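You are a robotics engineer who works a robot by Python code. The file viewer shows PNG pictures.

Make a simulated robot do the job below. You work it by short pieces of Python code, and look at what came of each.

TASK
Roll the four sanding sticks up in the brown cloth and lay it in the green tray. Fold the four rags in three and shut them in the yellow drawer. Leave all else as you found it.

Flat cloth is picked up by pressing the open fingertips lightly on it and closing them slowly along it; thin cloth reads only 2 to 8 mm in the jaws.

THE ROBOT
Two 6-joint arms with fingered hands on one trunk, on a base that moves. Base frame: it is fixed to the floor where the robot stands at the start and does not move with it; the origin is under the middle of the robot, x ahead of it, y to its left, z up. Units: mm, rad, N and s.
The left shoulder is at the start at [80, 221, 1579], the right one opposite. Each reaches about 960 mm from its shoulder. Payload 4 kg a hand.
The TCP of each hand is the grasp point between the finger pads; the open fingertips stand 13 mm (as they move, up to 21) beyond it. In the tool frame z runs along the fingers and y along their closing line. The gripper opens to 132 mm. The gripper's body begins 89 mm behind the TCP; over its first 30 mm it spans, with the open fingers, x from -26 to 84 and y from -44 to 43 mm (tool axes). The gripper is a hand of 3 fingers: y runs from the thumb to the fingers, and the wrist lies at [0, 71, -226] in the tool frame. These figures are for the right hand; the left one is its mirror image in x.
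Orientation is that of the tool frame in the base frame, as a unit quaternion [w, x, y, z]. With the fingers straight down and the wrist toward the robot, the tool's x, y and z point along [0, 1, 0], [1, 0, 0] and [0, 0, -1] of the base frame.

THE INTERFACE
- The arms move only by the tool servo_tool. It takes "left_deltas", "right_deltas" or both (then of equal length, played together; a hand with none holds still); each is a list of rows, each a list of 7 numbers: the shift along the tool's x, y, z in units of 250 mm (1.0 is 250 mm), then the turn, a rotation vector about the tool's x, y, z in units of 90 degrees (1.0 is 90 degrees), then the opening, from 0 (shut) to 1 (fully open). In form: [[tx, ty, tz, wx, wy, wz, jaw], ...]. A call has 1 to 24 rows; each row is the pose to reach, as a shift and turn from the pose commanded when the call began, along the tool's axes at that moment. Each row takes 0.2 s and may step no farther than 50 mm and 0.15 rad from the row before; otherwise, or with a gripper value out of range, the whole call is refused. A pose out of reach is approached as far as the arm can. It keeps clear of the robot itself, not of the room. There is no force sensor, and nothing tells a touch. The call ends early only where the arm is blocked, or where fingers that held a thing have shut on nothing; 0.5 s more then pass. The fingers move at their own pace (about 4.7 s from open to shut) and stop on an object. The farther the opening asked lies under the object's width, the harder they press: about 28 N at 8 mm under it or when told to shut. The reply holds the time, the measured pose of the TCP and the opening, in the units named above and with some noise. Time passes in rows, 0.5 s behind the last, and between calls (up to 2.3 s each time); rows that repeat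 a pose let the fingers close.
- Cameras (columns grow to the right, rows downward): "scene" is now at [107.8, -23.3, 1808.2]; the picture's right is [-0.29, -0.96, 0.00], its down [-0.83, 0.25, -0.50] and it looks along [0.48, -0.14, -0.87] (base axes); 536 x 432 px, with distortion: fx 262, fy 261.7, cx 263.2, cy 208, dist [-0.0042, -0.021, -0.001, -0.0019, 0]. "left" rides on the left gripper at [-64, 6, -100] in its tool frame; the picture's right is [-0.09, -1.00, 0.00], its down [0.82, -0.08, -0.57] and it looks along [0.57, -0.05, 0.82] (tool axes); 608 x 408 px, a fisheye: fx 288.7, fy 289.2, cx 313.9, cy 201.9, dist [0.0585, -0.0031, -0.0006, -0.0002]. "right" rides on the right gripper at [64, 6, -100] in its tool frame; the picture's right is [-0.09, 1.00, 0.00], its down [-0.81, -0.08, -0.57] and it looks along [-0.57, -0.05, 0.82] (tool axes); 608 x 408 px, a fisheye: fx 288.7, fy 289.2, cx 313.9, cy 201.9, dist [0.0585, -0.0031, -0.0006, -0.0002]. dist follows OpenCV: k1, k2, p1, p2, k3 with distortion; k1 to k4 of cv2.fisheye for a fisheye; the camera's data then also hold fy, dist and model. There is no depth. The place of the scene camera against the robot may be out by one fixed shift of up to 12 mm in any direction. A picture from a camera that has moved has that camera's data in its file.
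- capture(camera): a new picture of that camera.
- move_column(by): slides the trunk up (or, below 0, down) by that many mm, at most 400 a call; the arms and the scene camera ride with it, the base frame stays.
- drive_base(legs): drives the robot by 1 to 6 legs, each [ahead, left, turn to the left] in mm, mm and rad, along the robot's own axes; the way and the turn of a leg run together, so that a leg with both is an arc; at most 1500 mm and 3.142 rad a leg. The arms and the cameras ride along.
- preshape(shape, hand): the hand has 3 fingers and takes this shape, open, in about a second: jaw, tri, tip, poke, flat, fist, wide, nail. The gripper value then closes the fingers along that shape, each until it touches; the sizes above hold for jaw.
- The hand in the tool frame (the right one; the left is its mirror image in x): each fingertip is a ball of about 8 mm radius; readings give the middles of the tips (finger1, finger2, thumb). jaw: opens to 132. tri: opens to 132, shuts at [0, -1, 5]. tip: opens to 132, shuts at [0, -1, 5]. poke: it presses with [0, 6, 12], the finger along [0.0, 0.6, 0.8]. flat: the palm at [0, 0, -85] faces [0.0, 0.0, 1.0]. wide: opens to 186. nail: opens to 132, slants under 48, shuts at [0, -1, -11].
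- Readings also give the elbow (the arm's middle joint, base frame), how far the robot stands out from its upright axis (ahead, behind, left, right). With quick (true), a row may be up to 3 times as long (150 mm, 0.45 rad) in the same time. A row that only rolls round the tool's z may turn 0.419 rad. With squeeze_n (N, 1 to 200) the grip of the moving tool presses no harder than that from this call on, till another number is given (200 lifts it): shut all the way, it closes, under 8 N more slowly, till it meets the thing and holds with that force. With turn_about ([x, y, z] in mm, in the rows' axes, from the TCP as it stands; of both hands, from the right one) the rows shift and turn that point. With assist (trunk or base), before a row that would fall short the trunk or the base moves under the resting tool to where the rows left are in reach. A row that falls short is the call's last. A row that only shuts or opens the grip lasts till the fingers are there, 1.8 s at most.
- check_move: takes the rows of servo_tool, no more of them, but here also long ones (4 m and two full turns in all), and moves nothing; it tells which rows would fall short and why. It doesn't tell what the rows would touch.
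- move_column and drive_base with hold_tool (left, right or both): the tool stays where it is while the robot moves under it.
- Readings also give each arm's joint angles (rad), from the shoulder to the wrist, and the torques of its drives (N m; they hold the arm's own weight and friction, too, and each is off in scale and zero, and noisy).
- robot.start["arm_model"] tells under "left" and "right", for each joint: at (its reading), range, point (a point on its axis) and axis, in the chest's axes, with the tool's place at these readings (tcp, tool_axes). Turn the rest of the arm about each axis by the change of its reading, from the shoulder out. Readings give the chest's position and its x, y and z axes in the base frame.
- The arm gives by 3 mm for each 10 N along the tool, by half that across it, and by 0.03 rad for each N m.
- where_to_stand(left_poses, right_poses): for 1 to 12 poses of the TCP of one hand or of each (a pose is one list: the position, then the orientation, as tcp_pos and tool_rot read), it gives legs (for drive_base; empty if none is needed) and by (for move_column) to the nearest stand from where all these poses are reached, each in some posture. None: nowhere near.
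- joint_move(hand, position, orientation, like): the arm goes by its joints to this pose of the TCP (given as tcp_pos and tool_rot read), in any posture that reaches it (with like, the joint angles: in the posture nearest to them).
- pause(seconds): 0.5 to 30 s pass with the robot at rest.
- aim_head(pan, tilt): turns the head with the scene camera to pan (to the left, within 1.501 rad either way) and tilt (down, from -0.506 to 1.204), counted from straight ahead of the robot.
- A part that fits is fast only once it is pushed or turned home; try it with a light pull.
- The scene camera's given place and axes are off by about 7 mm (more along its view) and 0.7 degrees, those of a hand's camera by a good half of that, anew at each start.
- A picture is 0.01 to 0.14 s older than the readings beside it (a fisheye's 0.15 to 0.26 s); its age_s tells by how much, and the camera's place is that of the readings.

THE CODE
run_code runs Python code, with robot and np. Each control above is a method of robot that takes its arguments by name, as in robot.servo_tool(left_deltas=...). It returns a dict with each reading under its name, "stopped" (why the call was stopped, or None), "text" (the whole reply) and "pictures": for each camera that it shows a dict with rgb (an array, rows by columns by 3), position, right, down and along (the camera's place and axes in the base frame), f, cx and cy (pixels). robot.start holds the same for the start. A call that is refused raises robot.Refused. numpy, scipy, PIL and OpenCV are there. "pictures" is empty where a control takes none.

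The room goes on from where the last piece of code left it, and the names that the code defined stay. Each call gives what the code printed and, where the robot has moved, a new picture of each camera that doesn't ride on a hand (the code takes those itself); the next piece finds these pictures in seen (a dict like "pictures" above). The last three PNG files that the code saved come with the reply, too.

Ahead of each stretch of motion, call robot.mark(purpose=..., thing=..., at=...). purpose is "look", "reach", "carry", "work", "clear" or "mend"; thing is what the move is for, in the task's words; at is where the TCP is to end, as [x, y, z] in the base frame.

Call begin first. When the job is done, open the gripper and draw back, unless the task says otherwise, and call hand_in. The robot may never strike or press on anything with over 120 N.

Request:
begin()

```text
The code runs in /workdir/runs/start0.
time: 0.0
left_tcp_pos: [412.9, 49.8, 873.5]
left_tool_rot: [-0.001, 0.707, 0.707, 0.001]
left_grip_width: 131.8
left_shape: jaw
left_fingertips: [[-12.0, 73.6, 5.0], [11.9, 74.3, 5.0], [0.2, -75.1, 4.0]]
left_joint angles: [-0.401, 0.204, 0.0, 1.122, 0.276, -1.969, 0.424]
left_joint torques: [0.44, 11.81, 0.3, 5.97, 0.28, -0.42, -0.02]
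left_elbow: [184.0, 177.0, 1220.0]
right_tcp_pos: [463.4, -326.8, 879.7]
right_tool_rot: [0.0, 0.707, 0.707, 0.0]
right_grip_width: 131.8
right_shape: jaw
right_fingertips: [[11.4, 74.3, 4.8], [-12.3, 74.2, 5.6], [0.1, -74.7, 4.2]]
right_joint angles: [0.229, 0.288, 0.0, 1.026, -0.161, -1.993, -0.243]
right_joint torques: [0.21, 14.09, 0.11, 8.29, -0.07, -0.27, -0.03]
right_elbow: [219.0, -253.0, 1230.0]
trunk travel left (down, up): [-832.0, 8.0]
robot x, y, heading: [-1.8, 2.4, 0.005]
stands out: [600.0, 290.0, 310.0, 370.0]
chest position: [3.7, -1.0, 1579.1]
chest axes: [[1.0, 0.0, -0.0023], [0.0, 1.0, 0.0007], [0.0023, -0.0007, 1.0]]
head pan, tilt: [-0.291, 1.045]
at 0 s; pictures: scene
```

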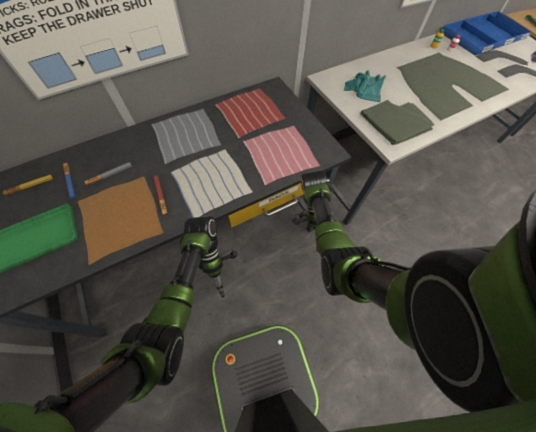

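```python
import numpy as np, cv2, json
from PIL import Image
s=robot.start
for k,v in s.items():
    if k not in('pictures','text'): print(k,v)
p=s['pictures']['scene']
print({k:v for k,v in p.items() if k!='rgb'})
def save(p,name,sc=2):
    im=Image.fromarray(p['rgb'] if isinstance(p,dict) else p)
    im=im.resize((im.width*sc,im.height*sc),Image.LANCZOS); im.save(name)
save(p,'s0.png',3)
for c in('left','right'):
    r=robot.capture(camera=c); save(r['pictures'][c],c+'.png')
    print({k:v for k,v in r['pictures'][c].items() if k!='rgb'})
```

```text
stopped None
time 0.0
left_tcp_pos [412.9, 49.8, 873.5]
left_tool_rot [-0.001, 0.707, 0.707, 0.001]
left_grip_width 131.8
left_shape jaw
left_fingertips [[-12.0, 73.6, 5.0], [11.9, 74.3, 5.0], [0.2, -75.1, 4.0]]
left_joint angles [-0.401, 0.204, 0.0, 1.122, 0.276, -1.969, 0.424]
left_joint torques [0.44, 11.81, 0.3, 5.97, 0.28, -0.42, -0.02]
left_elbow [184.0, 177.0, 1220.0]
right_tcp_pos [463.4, -326.8, 879.7]
right_tool_rot [0.0, 0.707, 0.707, 0.0]
right_grip_width 131.8
right_shape jaw
right_fingertips [[11.4, 74.3, 4.8], [-12.3, 74.2, 5.6], [0.1, -74.7, 4.2]]
right_joint angles [0.229, 0.288, 0.0, 1.026, -0.161, -1.993, -0.243]
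right_joint torques [0.21, 14.09, 0.11, 8.29, -0.07, -0.27, -0.03]
right_elbow [219.0, -253.0, 1230.0]
trunk travel left (down, up) [-832.0, 8.0]
robot x, y, heading [-1.8, 2.4, 0.005]
stands out [600.0, 290.0, 310.0, 370.0]
chest position [3.7, -1.0, 1579.1]
chest axes [[1.0, 0.0, -0.0023], [0.0, 1.0, 0.0007], [0.0023, -0.0007, 1.0]]
head pan, tilt [-0.291, 1.045]
arm_model {'left': {'at': [-0.40177, 0.2042, 0.0, 1.1226, 0.27576, -1.96891, 0.42481], 'range': [[-1.8675, 1.8675], [-1.15192, 2.16421], [0.0, 0.0], [0.03491, 2.56563], [-2.86234, 2.86234], [-2.00713, 2.00713], [-3.00197, 3.00197]], 'point': [[76.1, 221.9, 103.8], [76.3, 221.9, 0.2], [97.6, 212.9, -109.9], [181.4, 177.4, -359.1], [270.8, 139.4, -422.1], [478.7, 51.1, -477.7], [433.9, 51.0, -531.5]], 'axis': [[-0.0023, 0.0007, 1.0], [-0.3911, -0.9204, -0.0003], [0.0, 0.0, 0.0], [-0.3911, -0.9204, -0.0003], [-0.8937, 0.3796, 0.2391], [-0.3164, -0.9111, 0.2641], [0.6397, 0.0006, 0.7686]], 'slides': [False, False, False, False, False, False, False], 'tcp': [408.9, 50.9, -703.6], 'tool_axes': [[-0.0005, 1.0, -0.0004], [1.0, 0.0005, 0.004], [0.004, -0.0004, -1.0]]}, 'right': {'at': [0.22916, 0.28728, 0.0, 1.02695, -0.1604, -1.99299, -0.24295], 'range': [[-1.8675, 1.8675], [-1.15192, 2.16421], [0.0, 0.0], [0.03491, 2.56563], [-2.86234, 2.86234], [-2.00713, 2.00713], [-3.00197, 3.00197]], 'point': [[76.1, -219.7, 104.1], [76.3, -219.8, 0.5], [107.6, -227.1, -107.4], [216.0, -252.4, -348.1], [309.9, -274.3, -412.3], [529.1, -325.5, -470.8], [484.3, -325.5, -524.6]], 'axis': [[0.0023, -0.0007, -1.0], [-0.2272, -0.9738, 0.0001], [0.0, 0.0, 0.0], [-0.2272, -0.9738, 0.0001], [0.9426, -0.2199, -0.2514], [-0.1852, -0.9704, 0.1548], [-0.6399, -0.0005, -0.7685]], 'slides': [False, False, False, False, False, False, False], 'tcp':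 [459.3, -325.7, -696.7], 'tool_axes': [[0.0003, 1.0, -0.0008], [1.0, -0.0003, 0.0038], [0.0038, -0.0008, -1.0]]}}
{'position': array([ 107.8,  -23.3, 1808.2]), 'right': array([-0.2875, -0.9578,  0.    ]), 'down': array([-0.8298,  0.249 , -0.4995]), 'along': array([ 0.4784, -0.1436, -0.8663]), 'f': 262.0, 'cx': 263.2, 'cy': 208.0, 'fy': 261.7, 'dist': array([-0.0042, -0.021 , -0.001 , -0.0019,  0.    ]), 'model': 'radial', 'age_s': 0.044}
{'position': array([418.9, -14.8, 972.4]), 'right': array([-9.958e-01, -9.230e-02,  5.000e-04]), 'down': array([-0.0751,  0.8136,  0.5766]), 'along': array([-0.0536,  0.5741, -0.817 ]), 'f': 288.7, 'cx': 313.9, 'cy': 201.9, 'fy': 289.2, 'dist': array([ 0.0585, -0.0031, -0.0006, -0.0002]), 'model': 'fisheye', 'age_s': 0.201}
{'position': array([ 469.9, -262.3,  979. ]), 'right': array([ 9.956e-01, -9.400e-02, -7.000e-04]), 'down': array([-0.0766, -0.8151,  0.5742]), 'along': array([-0.0546, -0.5716, -0.8187]), 'f': 288.7, 'cx': 313.9, 'cy': 201.9, 'fy': 289.2, 'dist': array([ 0.0585, -0.0031, -0.0006, -0.0002]), 'model': 'fisheye', 'age_s': 0.182}
at 0 s; pictures: s0.png, left.png, right.png
```

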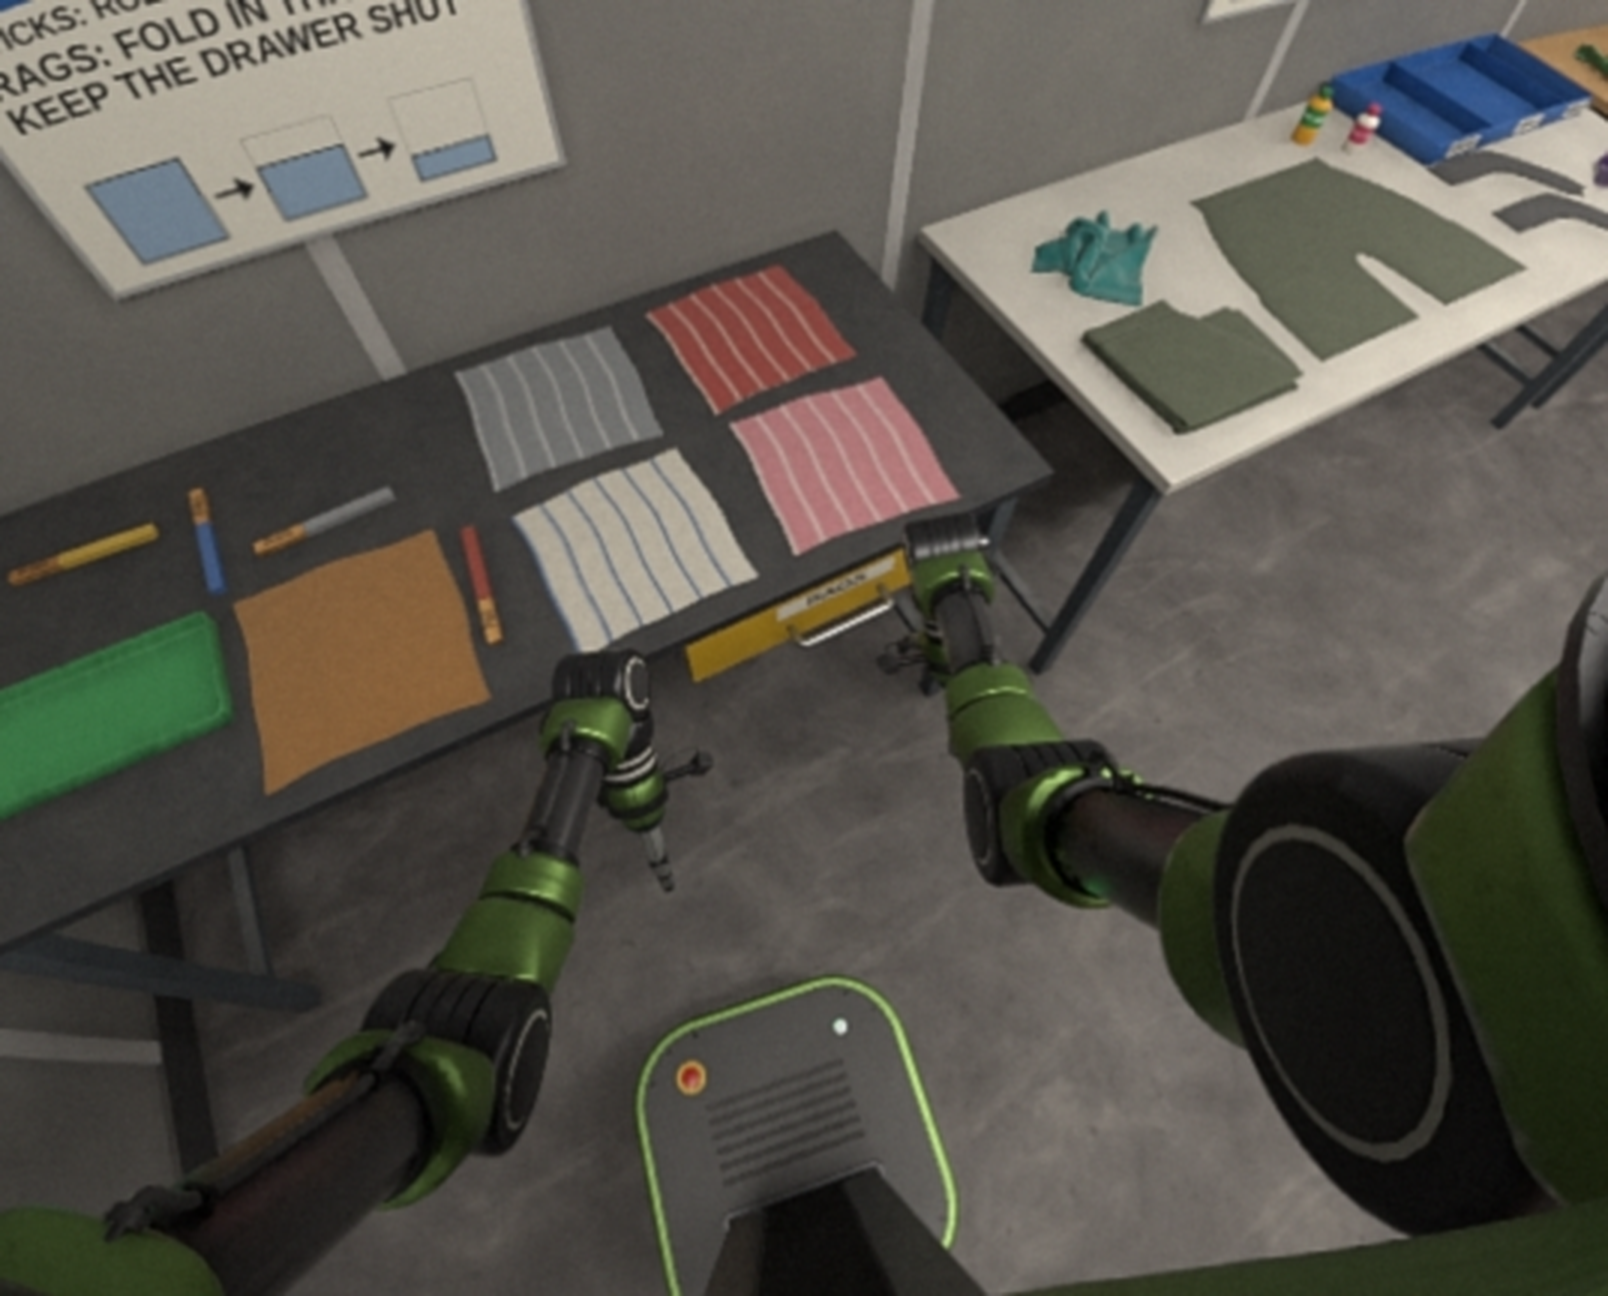

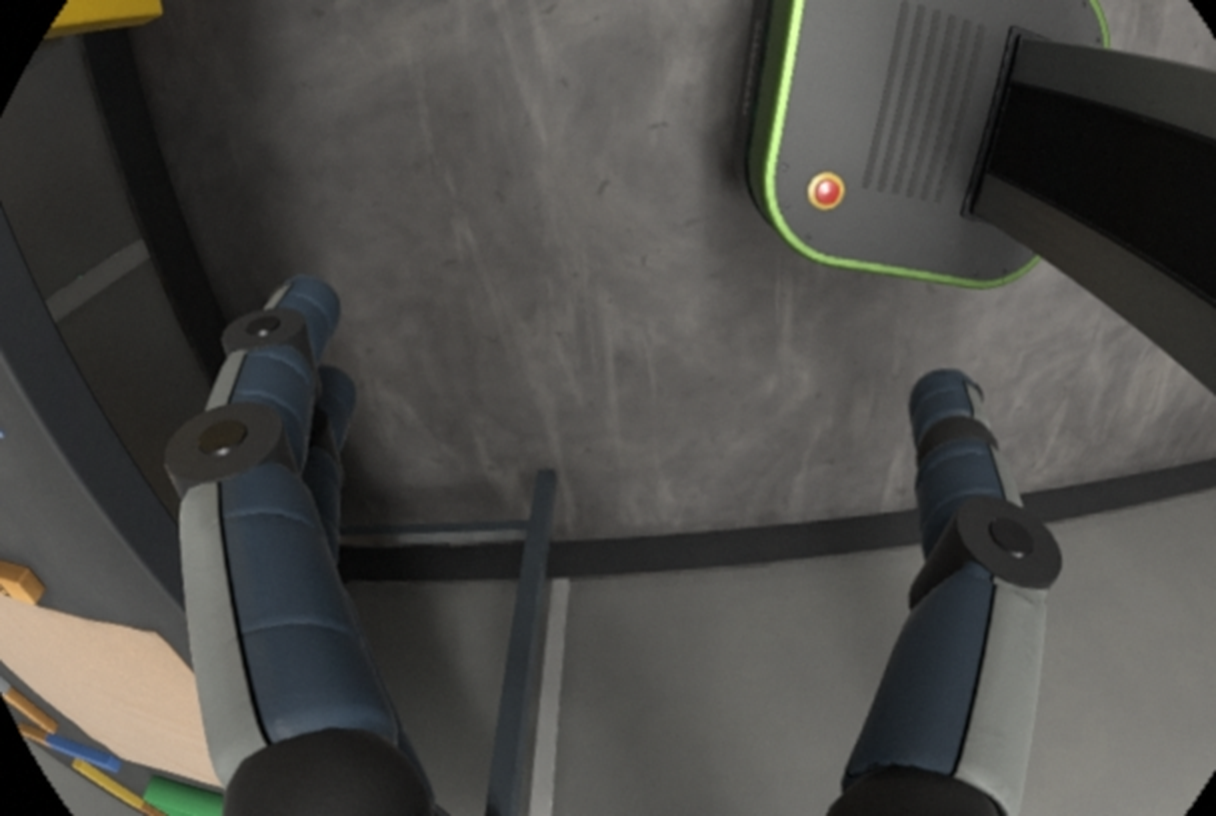

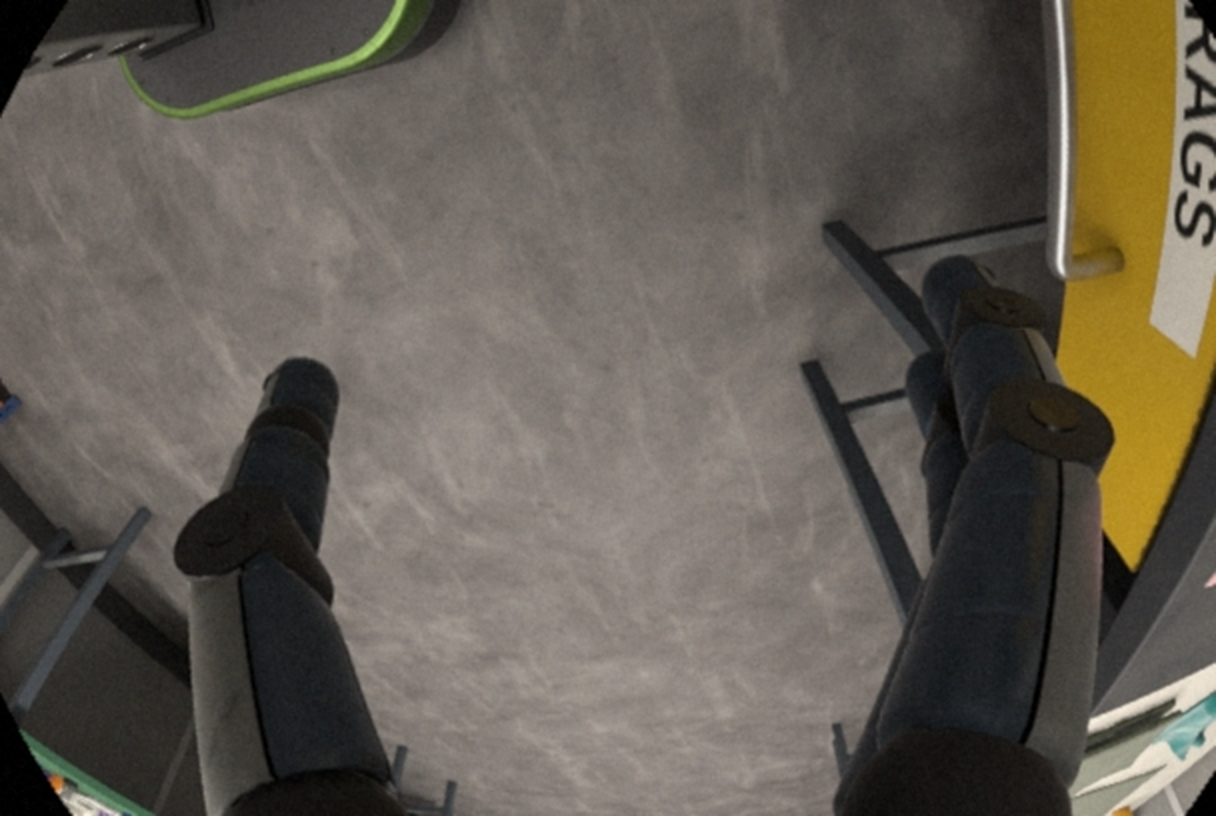

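```python
robot.mark(purpose="look",thing="sign and table",at=[412.9,49.8,873.5])
r=robot.aim_head(pan=0.2,tilt=0.6)
print(r['text'])
P1=r['pictures']['scene'] if 'scene' in r['pictures'] else robot.capture(camera='scene')['pictures']['scene']
save(P1,'s1.png',3)
```

```text
time: 1.3
left_tcp_pos: [412.9, 49.9, 873.3]
left_tool_rot: [-0.001, 0.707, 0.707, 0.0]
left_grip_width: 131.8
left_shape: jaw
left_fingertips: [[-12.0, 73.6, 5.0], [11.9, 74.3, 5.0], [0.2, -75.1, 4.0]]
left_joint angles: [-0.401, 0.206, 0.0, 1.121, 0.276, -1.969, 0.424]
left_joint torques: [0.18, 11.78, 0.44, 6.09, 0.31, -0.42, -0.01]
left_elbow: [185.0, 176.0, 1220.0]
right_tcp_pos: [463.4, -327.2, 879.8]
right_tool_rot: [-0.001, 0.707, 0.707, 0.0]
right_grip_width: 131.8
right_shape: jaw
right_fingertips: [[11.4, 74.3, 4.8], [-12.3, 74.2, 5.6], [0.1, -74.7, 4.2]]
right_joint angles: [0.23, 0.288, 0.0, 1.025, -0.161, -1.993, -0.244]
right_joint torques: [0.23, 14.71, -0.31, 7.58, -0.06, -0.26, -0.02]
right_elbow: [219.0, -253.0, 1231.0]
trunk travel left (down, up): [-832.0, 8.0]
robot x, y, heading: [-1.8, 2.4, 0.005]
stands out: [600.0, 290.0, 310.0, 370.0]
chest position: [3.7, -1.1, 1579.1]
chest axes: [[1.0, 0.0, -0.0023], [0.0, 1.0, 0.0007], [0.0023, -0.0007, 1.0]]
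head pan, tilt: [0.201, 0.602]
at 1 s; pictures: scene, s1.png
```

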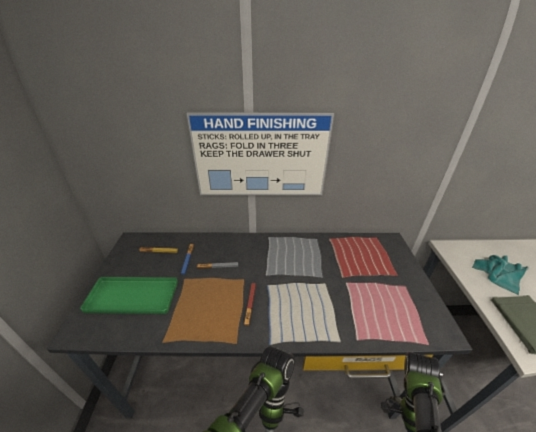

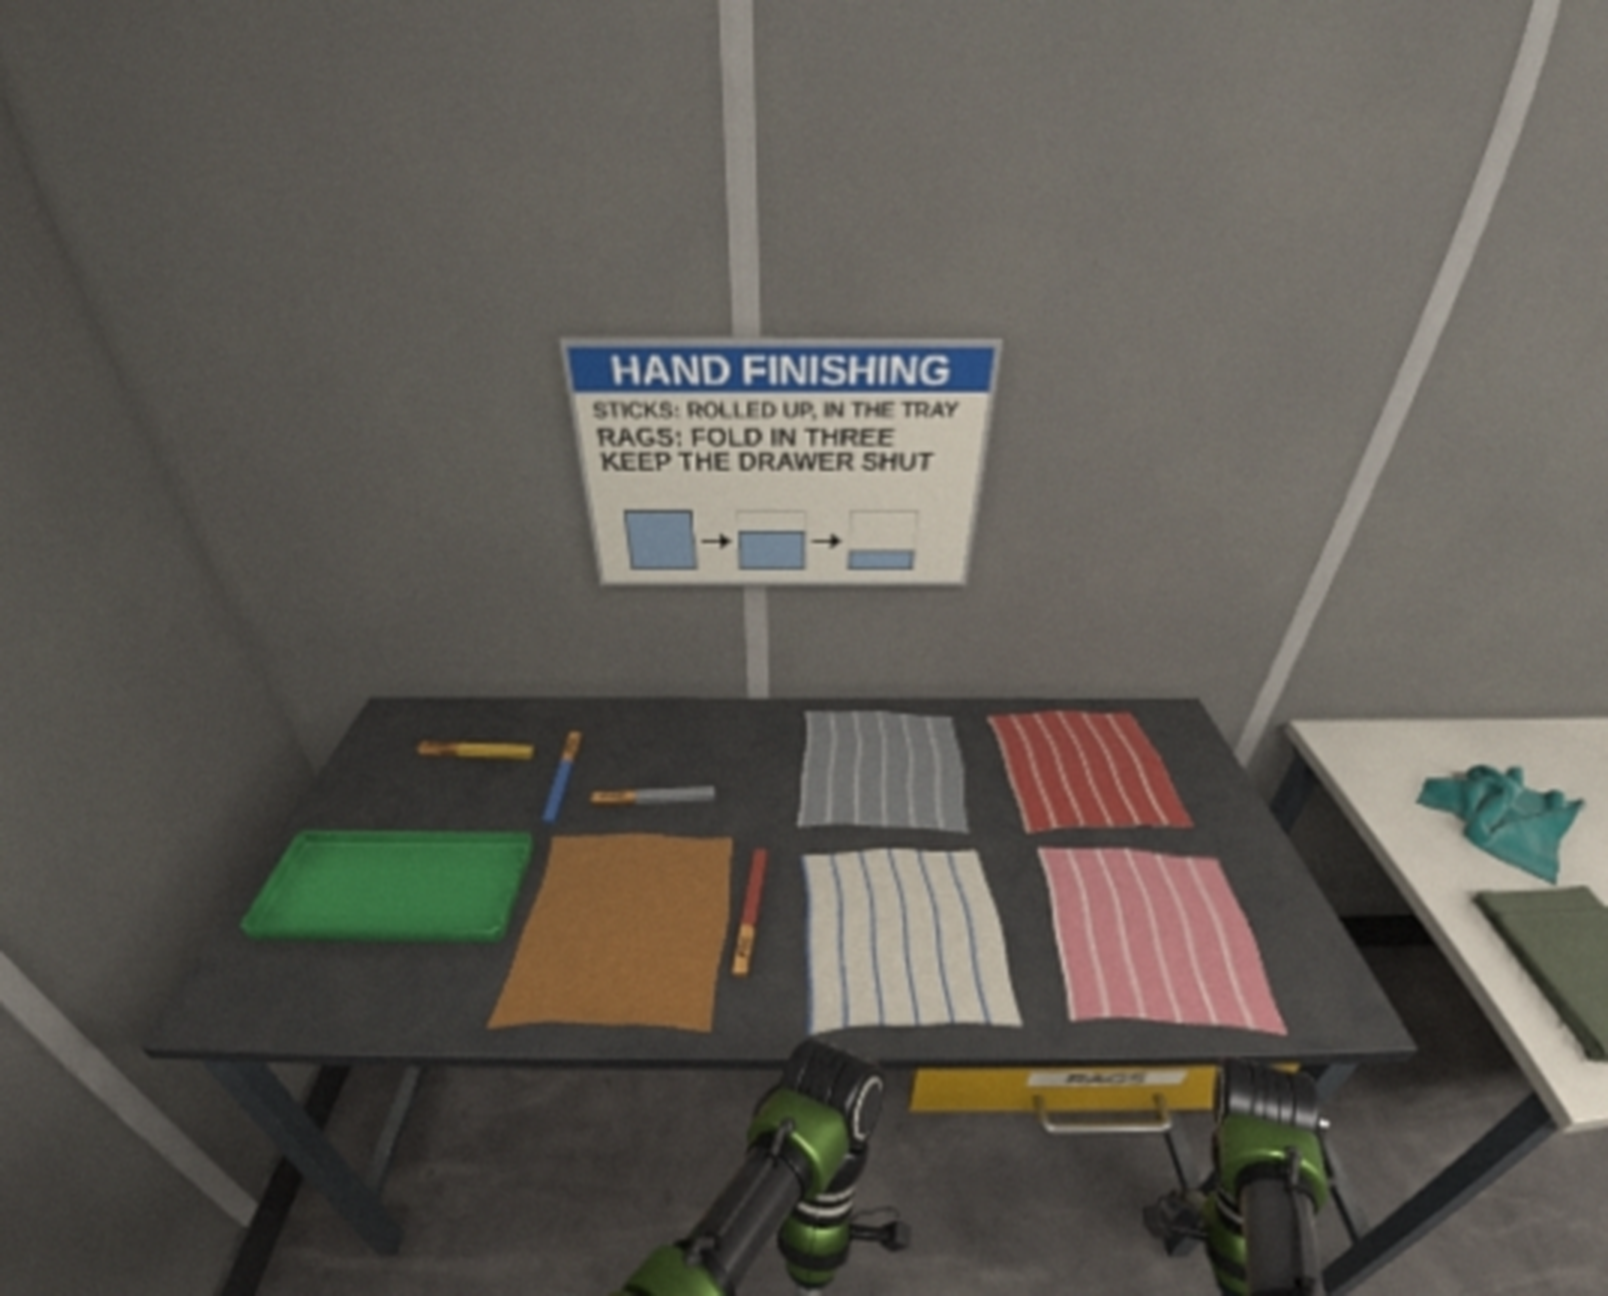

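```python
from scipy.spatial.transform import Rotation as Rot
def Kof(p): return np.array([[p['f'],0,p['cx']],[0,p.get('fy',p['f']),p['cy']],[0,0,1.]])
def Rof(p):
    M=np.array([p['right'],p['down'],p['along']],float)
    U,S,Vt=np.linalg.svd(M); return U@Vt
def ray(p,uv):
    uv=np.array(uv,float).reshape(-1,1,2)
    if p['model']=='fisheye':
        x=(uv[:,0,0]-p['cx'])/p['f']; y=(uv[:,0,1]-p['cy'])/p['fy']; td=np.hypot(x,y); th=td.copy(); k=p['dist']
        for i in range(20):
            f=th*(1+k[0]*th**2+k[1]*th**4+k[2]*th**6+k[3]*th**8)-td
            th=th-f/(1+3*k[0]*th**2+5*k[1]*th**4+7*k[2]*th**6+9*k[3]*th**8)
        s=np.sin(th)/np.maximum(td,1e-9); d=np.c_[x*s,y*s,np.cos(th)]
    else:
        n=cv2.undistortPointsIter(uv,Kof(p),np.array(p['dist'],float),None,None,(3,50,1e-9)).reshape(-1,2); d=np.c_[n,np.ones(len(n))]
    d=d@Rof(p); return d/np.linalg.norm(d,axis=1,keepdims=True)
def proj(p,X):
    X=np.array(X,float).reshape(-1,3); c=(X-p['position'])@Rof(p).T
    if p['model']=='fisheye':
        r=np.hypot(c[:,0],c[:,1]); th=np.arctan2(r,c[:,2]); k=p['dist']
        td=th*(1+k[0]*th**2+k[1]*th**4+k[2]*th**6+k[3]*th**8); s=td/np.maximum(r,1e-9)
        return np.c_[p['cx']+p['f']*c[:,0]*s,p['cy']+p['fy']*c[:,1]*s]
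    x=c[:,0]/c[:,2];y=c[:,1]/c[:,2];r2=x*x+y*y;k1,k2,p1,p2,k3=p['dist']
    f=1+k1*r2+k2*r2**2+k3*r2**3
    out=np.c_[p['cx']+p['f']*(x*f+2*p1*x*y+p2*(r2+2*x*x)),p['cy']+p['fy']*(y*f+p1*(r2+2*y*y)+2*p2*x*y)]
    out[(c[:,2]<=0)|(r2>3)]=-1e4
    return out
def onz(p,uv,z):
    d=ray(p,uv); t=(z-p['position'][2])/d[:,2]; return p['position']+d*t[:,None]
def tri(*obs):
    A=np.zeros((3,3));b=np.zeros(3)
    for p,uv in obs:
        d=ray(p,uv)[0];M=np.eye(3)-np.outer(d,d);A+=M;b+=M@p['position']
    X=np.linalg.solve(A,b)
    return X,[float(np.linalg.norm(np.cross(X-p['position'],ray(p,uv)[0]))) for p,uv in obs]
np.set_printoptions(precision=1,suppress=True,linewidth=160)
P0=robot.start['pictures']['scene']
L0=robot.capture(camera='left')['pictures']['left']; R0=robot.capture(camera='right')['pictures']['right']
def u(x,y,sc): return [(x+.5)/sc-.5,(y+.5)/sc-.5]
# brown cloth near-left corner
print(tri((P1,u(488,1027,3)),(L0,u(158,632,2))))
print(tri((P0,u(268,793,3)),(L0,u(158,632,2))))
print('red stick end',tri((P1,u(741,972,3)),(L0,u(35,575,2))))
print('handle right',tri((P1,u(1168,1126,3)),(R0,u(1060,272,2))))
print('handle right base',tri((P1,u(1160,1100,3)),(R0,u(1118,262,2))))
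print('label br',tri((P1,u(1183,1083,3)),(R0,u(1152,322,2))))
print('drawer bl',tri((P1,u(911,1110,3)),(L0,u(162,14,2))))
print(P1['position'],P0['position'])
```

```text
(array([702.9, 474. , 772.1]), [111.48856295030156, 111.48856295030141])
(array([718.2, 491.5, 764.8]), [111.66463430295985, 111.66463430295997])
red stick end (array([719.8, 208.3, 855.2]), [0.8363417866216658, 0.8363417866216101])
handle right (array([ 686. , -370.9,  734.9]), [0.8249129320050232, 0.8249129320049231])
handle right base (array([ 709.4, -358.8,  751.9]), [1.838626866501687, 1.838626866501675])
label br (array([ 728.2, -385. ,  770.5]), [2.9229456382229686, 2.9229456382230454])
drawer bl (array([664.6, -41. , 688.2]), [0.9006918110425557, 0.9006918110425561])
[ 137.1   19.6 1849.2] [ 107.8  -23.3 1808.2]
at 1 s; pictures: none, as the robot has not moved
```

```python
print(tri((P1,u(711,1031,3)),(L0,u(158,632,2))))
print(tri((P0,u(490,698,3)),(L0,u(158,632,2))))
ZT=840
for n,uv in dict(nl=(147,1049),nr=(1415,1050),fl=(371,698),fr=(1198,698)).items(): print(n,onz(P1,u(*uv,3),ZT))
for n,uv in dict(nr=(1053,471),fr=(836,229)).items(): print(n,onz(P0,u(*uv,3),ZT))
```

```text
(array([632. , 224.7, 857.6]), [0.7697581314157063, 0.7697581314156978])
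(array([641.2, 234.3, 853.1]), [1.3063411842665307, 1.306341184266521])
nl [[464.2 929.4 840. ]]
nr [[ 783.8 -668.8  840. ]]
fl [[1152.8 1080.9  840. ]]
fr [[1478.7 -538.4  840. ]]
nr [[ 794.8 -670.1  840. ]]
fr [[1496.3 -536.1  840. ]]
at 1 s; pictures: none, as the robot has not moved
```

```python
TH=0.1975
RT=Rot.from_euler('z',TH).as_matrix()  # table axes -> base
def T2B(X): return np.array(X,float)@RT.T
def B2T(X): return np.array(X,float)@RT
ZT=850
def top(p,xr,yr,z=None,res=1.0,name=None,grid=50,marks=()):
    z=ZT if z is None else z
    xs=np.arange(xr[1],xr[0],-res); ys=np.arange(yr[1],yr[0],-res)
    Y,X=np.meshgrid(ys,xs); W=T2B(np.c_[X.ravel(),Y.ravel(),np.full(X.size,z)])
    uv=proj(p,W).astype(np.float32).reshape(X.shape+(2,))
    im=cv2.remap(p['rgb'],uv[...,0],uv[...,1],cv2.INTER_CUBIC)
    if grid:
        ov=im.copy()
        for x in np.arange(np.ceil(xr[0]/grid)*grid,xr[1],grid):
            r=int(round((xr[1]-x)/res)); cv2.line(ov,(0,r),(im.shape[1],r),(0,255,255),1)
        for y in np.arange(np.ceil(yr[0]/grid)*grid,yr[1],grid):
            c=int(round((yr[1]-y)/res)); cv2.line(ov,(c,0),(c,im.shape[0]),(0,255,255),1)
        im=cv2.addWeighted(im,.78,ov,.22,0)
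        for x in np.arange(np.ceil(xr[0]/grid)*grid,xr[1],grid):
            cv2.putText(im,str(int(x)),(2,int((xr[1]-x)/res)-2),0,.4,(255,255,0),1)
        for y in np.arange(np.ceil(yr[0]/grid)*grid,yr[1],grid):
            cv2.putText(im,str(int(y)),(int((yr[1]-y)/res)+2,12),0,.4,(255,255,0),1)
    for m in marks: cv2.circle(im,(int((yr[1]-m[1])/res),int((xr[1]-m[0])/res)),4,(255,0,255),1)
    if name: Image.fromarray(im).save(name)
    return im
top(P1,(550,1400),(-850,850),name='t1.png');top(P0,(550,1400),(-850,850),name='t0.png');
```

```text
at 1 s; pictures: t1.png, t0.png
```

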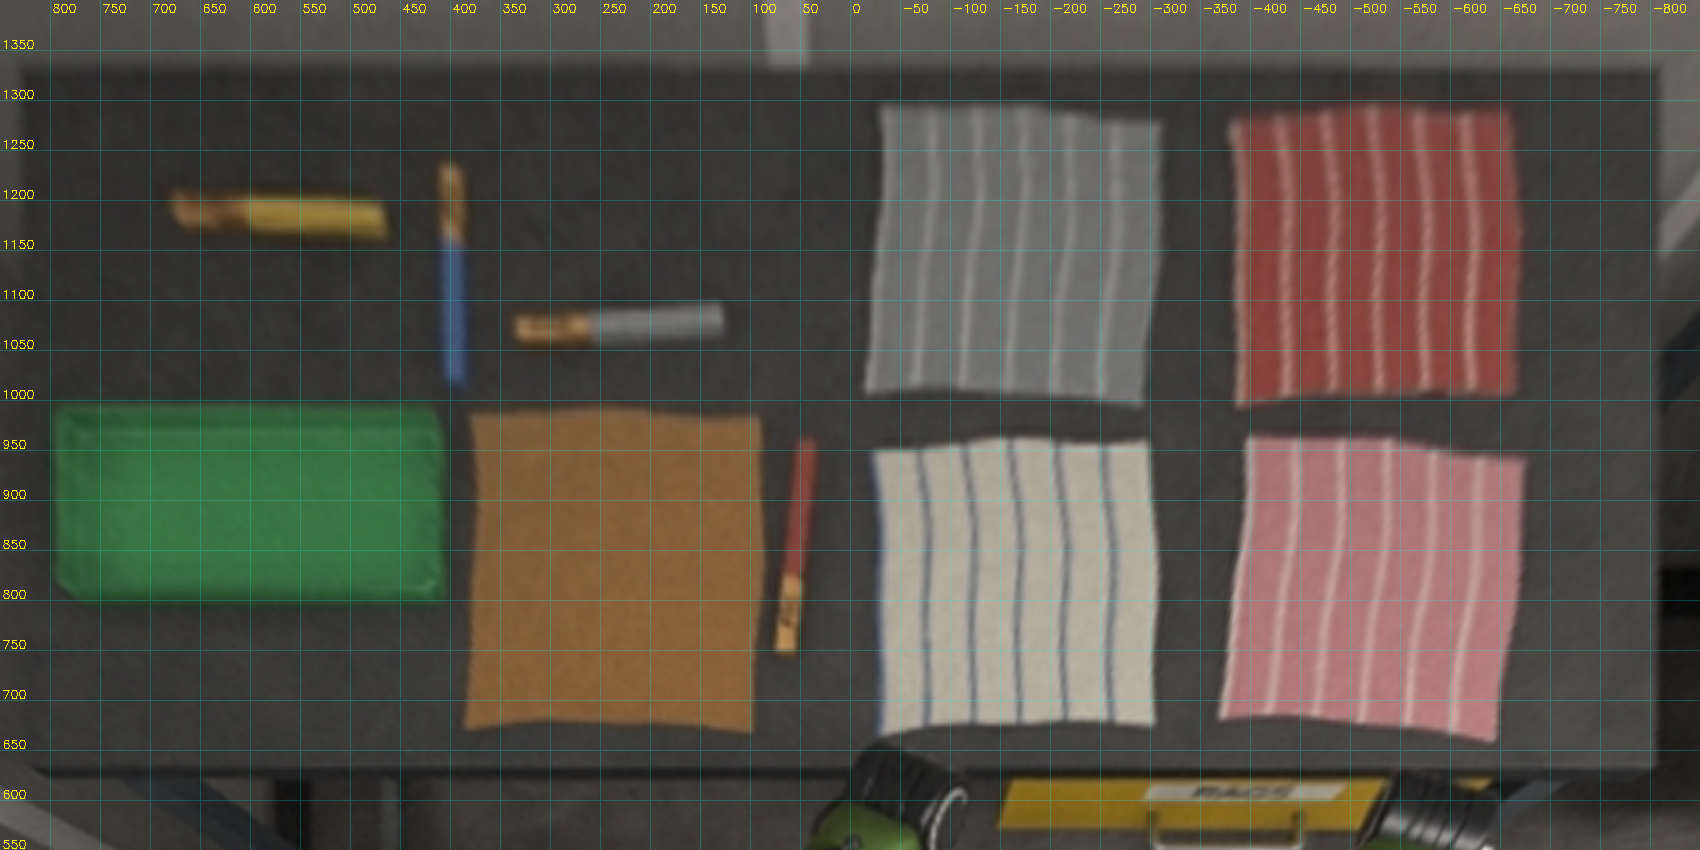

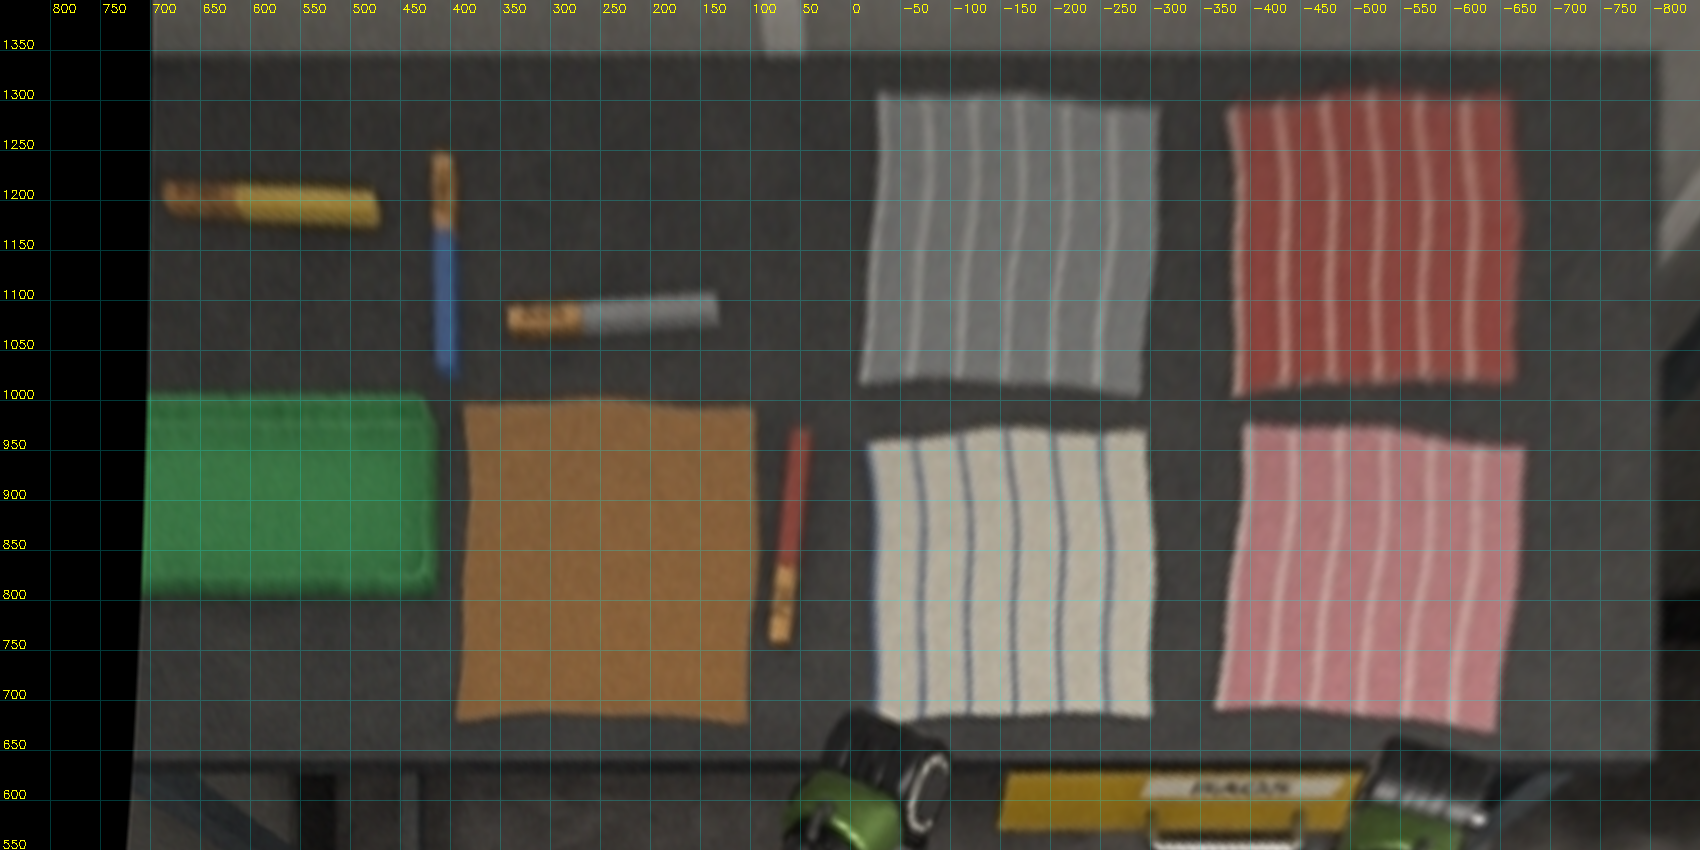

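```python
AM=robot.start['arm_model']
IDX=[0,1,3,4,5,6]
def rotm(a,t):
    a=np.array(a,float);a/=np.linalg.norm(a);K=np.array([[0,-a[2],a[1]],[a[2],0,-a[0]],[-a[1],a[0],0]])
    return np.eye(3)+np.sin(t)*K+(1-np.cos(t))*K@K
def orth(M):
    U,S,Vt=np.linalg.svd(M);return U@Vt
def fk(h,q,full=False):
    m=AM[h];R=np.eye(3);t=np.zeros(3);pts=[];ax=[]
    for i in IDX:
        p=np.array(m['point'][i]);pts.append(R@p+t);ax.append(R@np.array(m['axis'][i]))
        Ri=rotm(m['axis'][i],q[i]-m['at'][i]);t=t+R@(p-Ri@p);R=R@Ri
    P=R@np.array(m['tcp'])+t;Rr=R@orth(np.array(m['tool_axes']).T)
    return (P,Rr,np.array(pts),np.array(ax)) if full else (P,Rr)
def ik(h,P,R,q0,it=60):
    q=np.array(q0,float);rg=np.array(AM[h]['range'])
    for k in range(it):
        p,r,pts,ax=fk(h,q,True);e=np.r_[(P-p)/300,Rot.from_matrix(R@r.T).as_rotvec()]
        if np.linalg.norm(e)<1e-4:break
        J=np.r_[np.cross(ax,p-pts).T/300,ax.T]
        dq=J.T@np.linalg.solve(J@J.T+1e-4*np.eye(6),e);n=np.abs(dq).max()
        if n>.4:dq*=.4/n
        q[IDX]+=dq;q=np.clip(q,rg[:,0],rg[:,1])
    return q,np.linalg.norm(e)
def margin(h,q):
    rg=np.array(AM[h]['range']);return min(min(q[i]-rg[i,0],rg[i,1]-q[i]) for i in IDX)
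def ori(psi,lean=0,leandir=0):
    # tool y at angle psi (deg, table axes), fingers down, leaning by lean deg so that they point toward leandir
    a=np.radians(psi);y=np.array([np.cos(a),np.sin(a),0]);z=np.array([0,0,-1.]);R=np.c_[np.cross(y,z),y,z]
    d=np.radians(leandir);return rotm([np.sin(d),-np.cos(d),0],np.radians(lean))@R
np.set_printoptions(precision=2,suppress=True,linewidth=170)
q0=np.array(AM['left']['at'])
for dz in(-720,-550,-400):
  for P in([450,150,dz],[600,150,dz],[750,150,dz]):
    print('P',P)
    for sgn in(1,-1):
      q=q0.copy();out=[]
      for psi in range(0,211,15):
        q,e=ik('left',np.array(P,float),ori(sgn*psi),q)
        if psi%45==0: out.append(f"{sgn*psi}:{'ok' if e<1e-3 else 'X'} {q[[3,4,5,6]]}")
      print('   ',' '.join(out))
```

```text
P [450, 150, -720]
    0:ok [ 0.98  0.11 -1.94  0.16] 45:ok [ 1.1   0.51 -1.77  0.81] 90:ok [ 1.28  0.71 -1.38  1.41] 135:ok [ 1.43  0.59 -0.86  2.14] 180:X [ 1.47 -0.24 -0.68  3.  ]
    0:ok [ 0.98  0.11 -1.94  0.16] -45:ok [ 1.02 -0.33 -1.88 -0.51] -90:ok [ 1.19 -0.64 -1.59 -1.12] -135:ok [ 1.37 -0.71 -1.12 -1.74] -180:ok [ 1.46 -0.24 -0.66 -2.77]
P [600, 150, -720]
    0:X [ 0.43  0.07 -1.8   0.11] 45:X [ 0.43  0.47 -1.6   0.71] 90:ok [ 0.3   0.79 -1.12  1.16] 135:ok [ 0.85  0.67 -0.77  2.02] 180:X [ 0.93 -0.19 -0.56  3.  ]
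    0:X [ 0.43  0.07 -1.8   0.11] -45:X [ 0.43 -0.34 -1.7  -0.51] -90:X [ 0.43 -0.67 -1.34 -1.05] -135:ok [ 0.75 -0.76 -0.93 -1.71] -180:ok [ 0.93 -0.19 -0.55 -2.86]
P [750, 150, -720]
    0:X [ 0.43  0.05 -1.9   0.09] 45:X [ 0.43  0.4  -1.71  0.74] 90:X [ 0.43  0.62 -1.23  1.38] 135:X [ 0.43  0.46 -0.66  2.18] 180:X [ 0.43 -0.05 -0.42  3.  ]
    0:X [ 0.43  0.05 -1.9   0.09] -45:X [ 0.43 -0.31 -1.79 -0.56] -90:X [ 0.43 -0.59 -1.38 -1.2 ] -135:X [ 0.43 -0.57 -0.81 -1.91] -180:X [ 0.43 -0.05 -0.42 -3.  ]
P [450, 150, -550]
    0:X [ 1.7   0.18 -2.01  0.26] 45:X [ 1.69  0.64 -2.01  1.12] 90:ok [ 1.84  0.71 -1.77  1.74] 135:ok [ 1.98  0.45 -1.3   2.42] 180:X [ 2.01 -0.16 -1.16  3.  ]
    0:X [ 1.7   0.18 -2.01  0.26] -45:X [ 1.67 -0.48 -2.01 -0.75] -90:ok [ 1.76 -0.72 -1.99 -1.45] -135:ok [ 1.92 -0.63 -1.51 -2.06] -180:ok [ 2.01 -0.16 -1.15 -2.9 ]
P [600, 150, -550]
    0:X [ 0.9   0.1  -2.01  0.15] 45:X [ 1.05  0.56 -2.01  0.97] 90:ok [ 1.31  0.7  -1.67  1.66] 135:ok [ 1.51  0.47 -1.25  2.37] 180:X [ 1.56 -0.11 -1.1   3.  ]
    0:X [ 0.9   0.1  -2.01  0.15] -45:X [ 0.97 -0.43 -2.01 -0.71] -90:ok [ 1.21 -0.69 -1.82 -1.43] -135:ok [ 1.45 -0.6  -1.38 -2.1 ] -180:ok [ 1.57 -0.11 -1.09 -2.97]
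P [750, 150, -550]
    0:X [ 0.46  0.06 -2.01  0.1 ] 45:X [ 0.46  0.46 -1.87  0.82] 90:X [ 0.46  0.68 -1.4   1.45] 135:ok [ 0.66  0.56 -0.96  2.18] 180:X [ 0.8  -0.11 -0.81  3.  ]
    0:X [ 0.46  0.06 -2.01  0.1 ] -45:X [ 0.46 -0.36 -1.96 -0.63] -90:X [ 0.46 -0.65 -1.54 -1.29] -135:X [ 0.46 -0.47 -1.12  3.  ] -180:X [ 0.8  -0.11 -0.81  3.  ]
P [450, 150, -400]
    0:X [ 2.    1.11 -2.01  1.04] 45:X [ 1.99  1.03 -2.01  1.6 ] 90:X [ 2.14  0.83 -2.01  2.07] 135:ok [ 2.28  0.44 -1.72  2.62] 180:X [ 2.32 -0.15 -1.63  3.  ]
    0:X [ 2.    1.11 -2.01  1.04] -45:X [ 1.95 -1.07 -2.01 -1.35] -90:X [ 2.06 -0.95 -2.01 -1.84] -135:ok [ 2.22 -0.66 -1.88 -2.34] -180:ok [ 2.32 -0.15 -1.62 -2.97]
P [600, 150, -400]
    0:X [ 1.46  0.22 -2.01  0.28] 45:X [ 1.4   0.76 -2.01  1.29] 90:ok [ 1.61  0.77 -1.97  1.93] 135:ok [ 1.8   0.45 -1.61  2.55] 180:X [ 1.85 -0.1  -1.5   3.  ]
    0:X [ 1.46  0.22 -2.01  0.28] -45:X [ 1.37 -0.66 -2.01 -1.01] -90:X [ 1.53 -0.81 -2.01 -1.72] -135:ok [ 1.75 -0.59 -1.72 -2.33] -180:X [ 1.86 -0.1  -1.5  -3.  ]
P [750, 150, -400]
    0:X [ 0.1   0.07 -1.92  0.11] 45:X [ 0.1   0.5  -1.85  0.84] 90:X [ 0.13  0.79 -1.39 -3.  ] 135:X [ 0.95  0.47 -1.31 -3.  ] 180:X [ 1.22 -0.08 -1.24 -3.  ]
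    0:X [ 0.1   0.07 -1.92  0.11] -45:X [ 0.1  -0.41 -1.89 -0.66] -90:ok [ 0.56 -0.69 -1.74 -1.44] -135:ok [ 1.05 -0.57 -1.44 -2.21] -180:X [ 1.22 -0.08 -1.24 -3.  ]
at 1 s; pictures: none, as the robot has not moved
```

```python
def ik_all(h,P,R):
    # analytic IK in chest frame, elbow-down posture, both wrist branches
    m=AM[h];at=np.array(m['at']);pt=np.array(m['point']);ax=np.array(m['axis']);R0=orth(np.array(m['tool_axes']).T)
    wt=R0.T@(pt[5]-np.array(m['tcp']));W=P+R@wt
    S=pt[1];d=W-S;d0=pt[5]-S
    az=np.arctan2(d[1],d[0]);az0=np.arctan2(d0[1],d0[0])
    a=np.linalg.norm(pt[3]-S);b=np.linalg.norm(pt[5]-pt[3]);L=np.linalg.norm(d)
    if L>a+b-1: return []
    def ang(d):
        L=np.linalg.norm(d);return np.arctan2(np.hypot(d[0],d[1]),-d[2])-np.arccos(np.clip((a*a+L*L-b*b)/(2*a*L),-1,1)),np.pi-np.arccos(np.clip((a*a+b*b-L*L)/(2*a*b),-1,1))
    s1,e1=ang(d);s0,e0=ang(d0)
    q=at.copy();q[0]+=np.sign(ax[0][2])*(az-az0);q[1]+=s1-s0;q[3]+=e1-e0
    R3=rotm(ax[0],q[0]-at[0])@rotm(ax[1],q[1]-at[1])@rotm(ax[3],q[3]-at[3])
    M=R3.T@R@R0.T
    # zero wrist
    Z=rotm(ax[4],-at[4]);a5=ax[4]/np.linalg.norm(ax[4]);a6=Z@ax[5];a6-=a5*(a5@a6);a6/=np.linalg.norm(a6)
    Zall=Z@rotm(ax[5],-at[5])@rotm(ax[6],-at[6]);sg=np.sign((Zall@ax[6])@a5)
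    B=np.c_[np.cross(a6,a5),a6,a5];e=Rot.from_matrix(B.T@M@Zall.T@B).as_euler('ZYZ')
    out=[]
    for ee in(e,np.array([e[0]+np.pi,-e[1],e[2]+np.pi])):
        ee=(ee+np.pi)%(2*np.pi)-np.pi;qq=q.copy();qq[4:]=[ee[0],ee[1],sg*ee[2]];out.append(qq)
    return sorted(out,key=lambda x:x[5])
def ikT(h,P,R,st):
    bx,by,hd,zc=st;Rc=rotm([0,0,1],hd)
    s=ik_all(h,Rc.T@(np.array(P,float)-[bx,by,zc]),Rc.T@R)
    return s[0] if s else None
def mg(h,P,R,st):
    q=ikT(h,P,R,st)
    return -1 if q is None else min(margin(h,q),q[3]-0.45)
for h in('left','right'):
    q=np.array(AM[h]['at']);q[4]+=.4;q[6]-=1;q[0]+=.3;q[1]+=.3;P,R=fk(h,q);print(q,ik_all(h,P,R)[0])
z=868
poses=[('left',(1188,580,z),(180,170,190)),('left',(1125,398,z),(90,)),('left',(790,240,z),(180,)),('left',(790,240,z+80),(180,)),
('right',(1078,232,z),(184,176,190)),('right',(855,55,z),(-95,)),('right',(790,240,z),(180,)),('right',(790,240,z+80),(180,)),
('left',(690,320,z),(180,)),('right',(690,160,z),(180,)),('left',(780,320,z+90),(180,)),('right',(780,160,z+90),(180,)),('left',(897,603,z+40),(180,170,190))]
res=[]
for bx in(300,340,380,420):
  for by in range(150,481,40):
    for zc in range(1300,1580,40):
      ms=[max(mg(h,P,ori(ps),(bx,by,0,zc)) for ps in pss) for h,P,pss in poses]
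      res.append((min(ms),bx,by,zc,np.round(ms,2)))
res.sort(key=lambda x:-x[0])
for r in res[:14]:print(r)
```

```text
[-0.1   0.5   0.    1.12  0.68 -1.97 -0.58] [-0.1   0.5   0.    1.12  0.68 -1.97 -0.57]
[ 0.53  0.59  0.    1.03  0.24 -1.99 -1.24] [ 0.53  0.59  0.    1.03  0.24 -1.99 -1.24]
(np.float64(0.12343705991542508), 420, 230, 1380, array([0.26, 0.34, 0.45, 0.29, 0.4 , 0.16, 0.49, 0.32, 0.19, 0.21, 0.12, 0.15, 0.41]))
(np.float64(0.11763106813888319), 420, 270, 1420, array([0.12, 0.13, 0.63, 0.44, 0.36, 0.18, 0.52, 0.33, 0.35, 0.27, 0.26, 0.18, 0.37]))
(np.float64(0.09318735840173198), 420, 270, 1380, array([0.29, 0.34, 0.53, 0.34, 0.32, 0.09, 0.42, 0.25, 0.24, 0.16, 0.18, 0.1 , 0.33]))
(np.float64(0.09310496539735563), 420, 310, 1420, array([0.18, 0.09, 0.62, 0.42, 0.27, 0.11, 0.46, 0.27, 0.41, 0.24, 0.33, 0.14, 0.27]))
(np.float64(0.0789435528302751), 420, 190, 1380, array([0.19, 0.32, 0.39, 0.22, 0.47, 0.23, 0.54, 0.33, 0.14, 0.27, 0.08, 0.21, 0.49]))
(np.float64(0.0573614585823265), 420, 230, 1420, array([0.06, 0.13, 0.55, 0.37, 0.44, 0.25, 0.59, 0.4 , 0.3 , 0.32, 0.21, 0.23, 0.46]))
(np.float64(0.05249448467582285), 420, 230, 1340, array([0.33, 0.33, 0.37, 0.22, 0.36, 0.07, 0.4 , 0.23, 0.08, 0.11, 0.05, 0.08, 0.37]))
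(np.float64(0.0494384203324576), 420, 150, 1380, array([0.05, 0.27, 0.34, 0.16, 0.56, 0.3 , 0.51, 0.31, 0.12, 0.34, 0.05, 0.29, 0.49]))
(np.float64(0.03135823446896113), 380, 270, 1340, array([0.05, 0.06, 0.48, 0.27, 0.28, 0.03, 0.4 , 0.27, 0.2 , 0.11, 0.2 , 0.12, 0.27]))
(np.float64(0.026629986327577404), 420, 310, 1380, array([0.21, 0.31, 0.52, 0.32, 0.24, 0.03, 0.36, 0.19, 0.31, 0.13, 0.25, 0.06, 0.23]))
(np.float64(0.0076370976929833745), 380, 230, 1300, array([0.15, 0.25, 0.37, 0.16, 0.32, 0.01, 0.39, 0.16, 0.05, 0.08, 0.09, 0.12, 0.3 ]))
(np.float64(0.007098415017880111), 420, 270, 1340, array([0.25, 0.38, 0.44, 0.22, 0.28, 0.01, 0.33, 0.18, 0.14, 0.06, 0.11, 0.03, 0.29]))
(np.float64(0.005089848141337061), 420, 190, 1340, array([0.32, 0.3 , 0.3 , 0.15, 0.43, 0.14, 0.43, 0.22, 0.04, 0.17, 0.01, 0.15, 0.4 ]))
(np.float64(0.001610534311316858), 380, 190, 1300, array([0.07, 0.22, 0.31, 0.17, 0.4 , 0.07, 0.37, 0.16, 0.  , 0.14, 0.05, 0.13, 0.34]))
at 1 s; pictures: none, as the robot has not moved
```

```python
print('estop',tri((P0,u(690,1077,3)),(L0,u(826,190,2))))
print('col front-left',tri((P0,u(728,1222,3)),(L0,u(965,215,2))))
print('col front-right',tri((P0,u(876,1165,3)),(L0,u(1015,28,2))))
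X,_=tri((P0,u(690,1077,3)),(L0,u(826,190,2)))
print(onz(P0,[u(760,997,3),u(640,1100,3),u(905,1030,3)],X[2]-15))
for n,X in dict(hr=[686,-370.9,734.9],hb=[709.4,-358.8,751.9],bl=[664.6,-41,688.2]).items(): print(n,B2T(X))
c=L0['rgb'][250:408,0:140];save(c,'c.png',6)
c=P1['rgb'][230:350,120:280];save(c,'c2.png',8)
```

```text
estop (array([153.43, 137.04, 260.18]), [4.658815727516168, 4.65881572751616])
col front-left (array([-63.25, 131.07, 251.58]), [0.1060965220528998, 0.10609652205290585])
col front-right (array([ -56.9 , -125.5 ,  260.46]), [4.602280227657752, 4.602280227657755])
[[ 242.37   -6.64  245.18]
 [ 145.65  232.89  245.18]
 [ 116.08 -238.66  245.18]]
hr [ 599.89 -498.3   734.9 ]
hb [ 625.21 -491.02  751.9 ]
bl [ 643.64 -170.61  688.2 ]
at 1 s; pictures: c.png, c2.png
```

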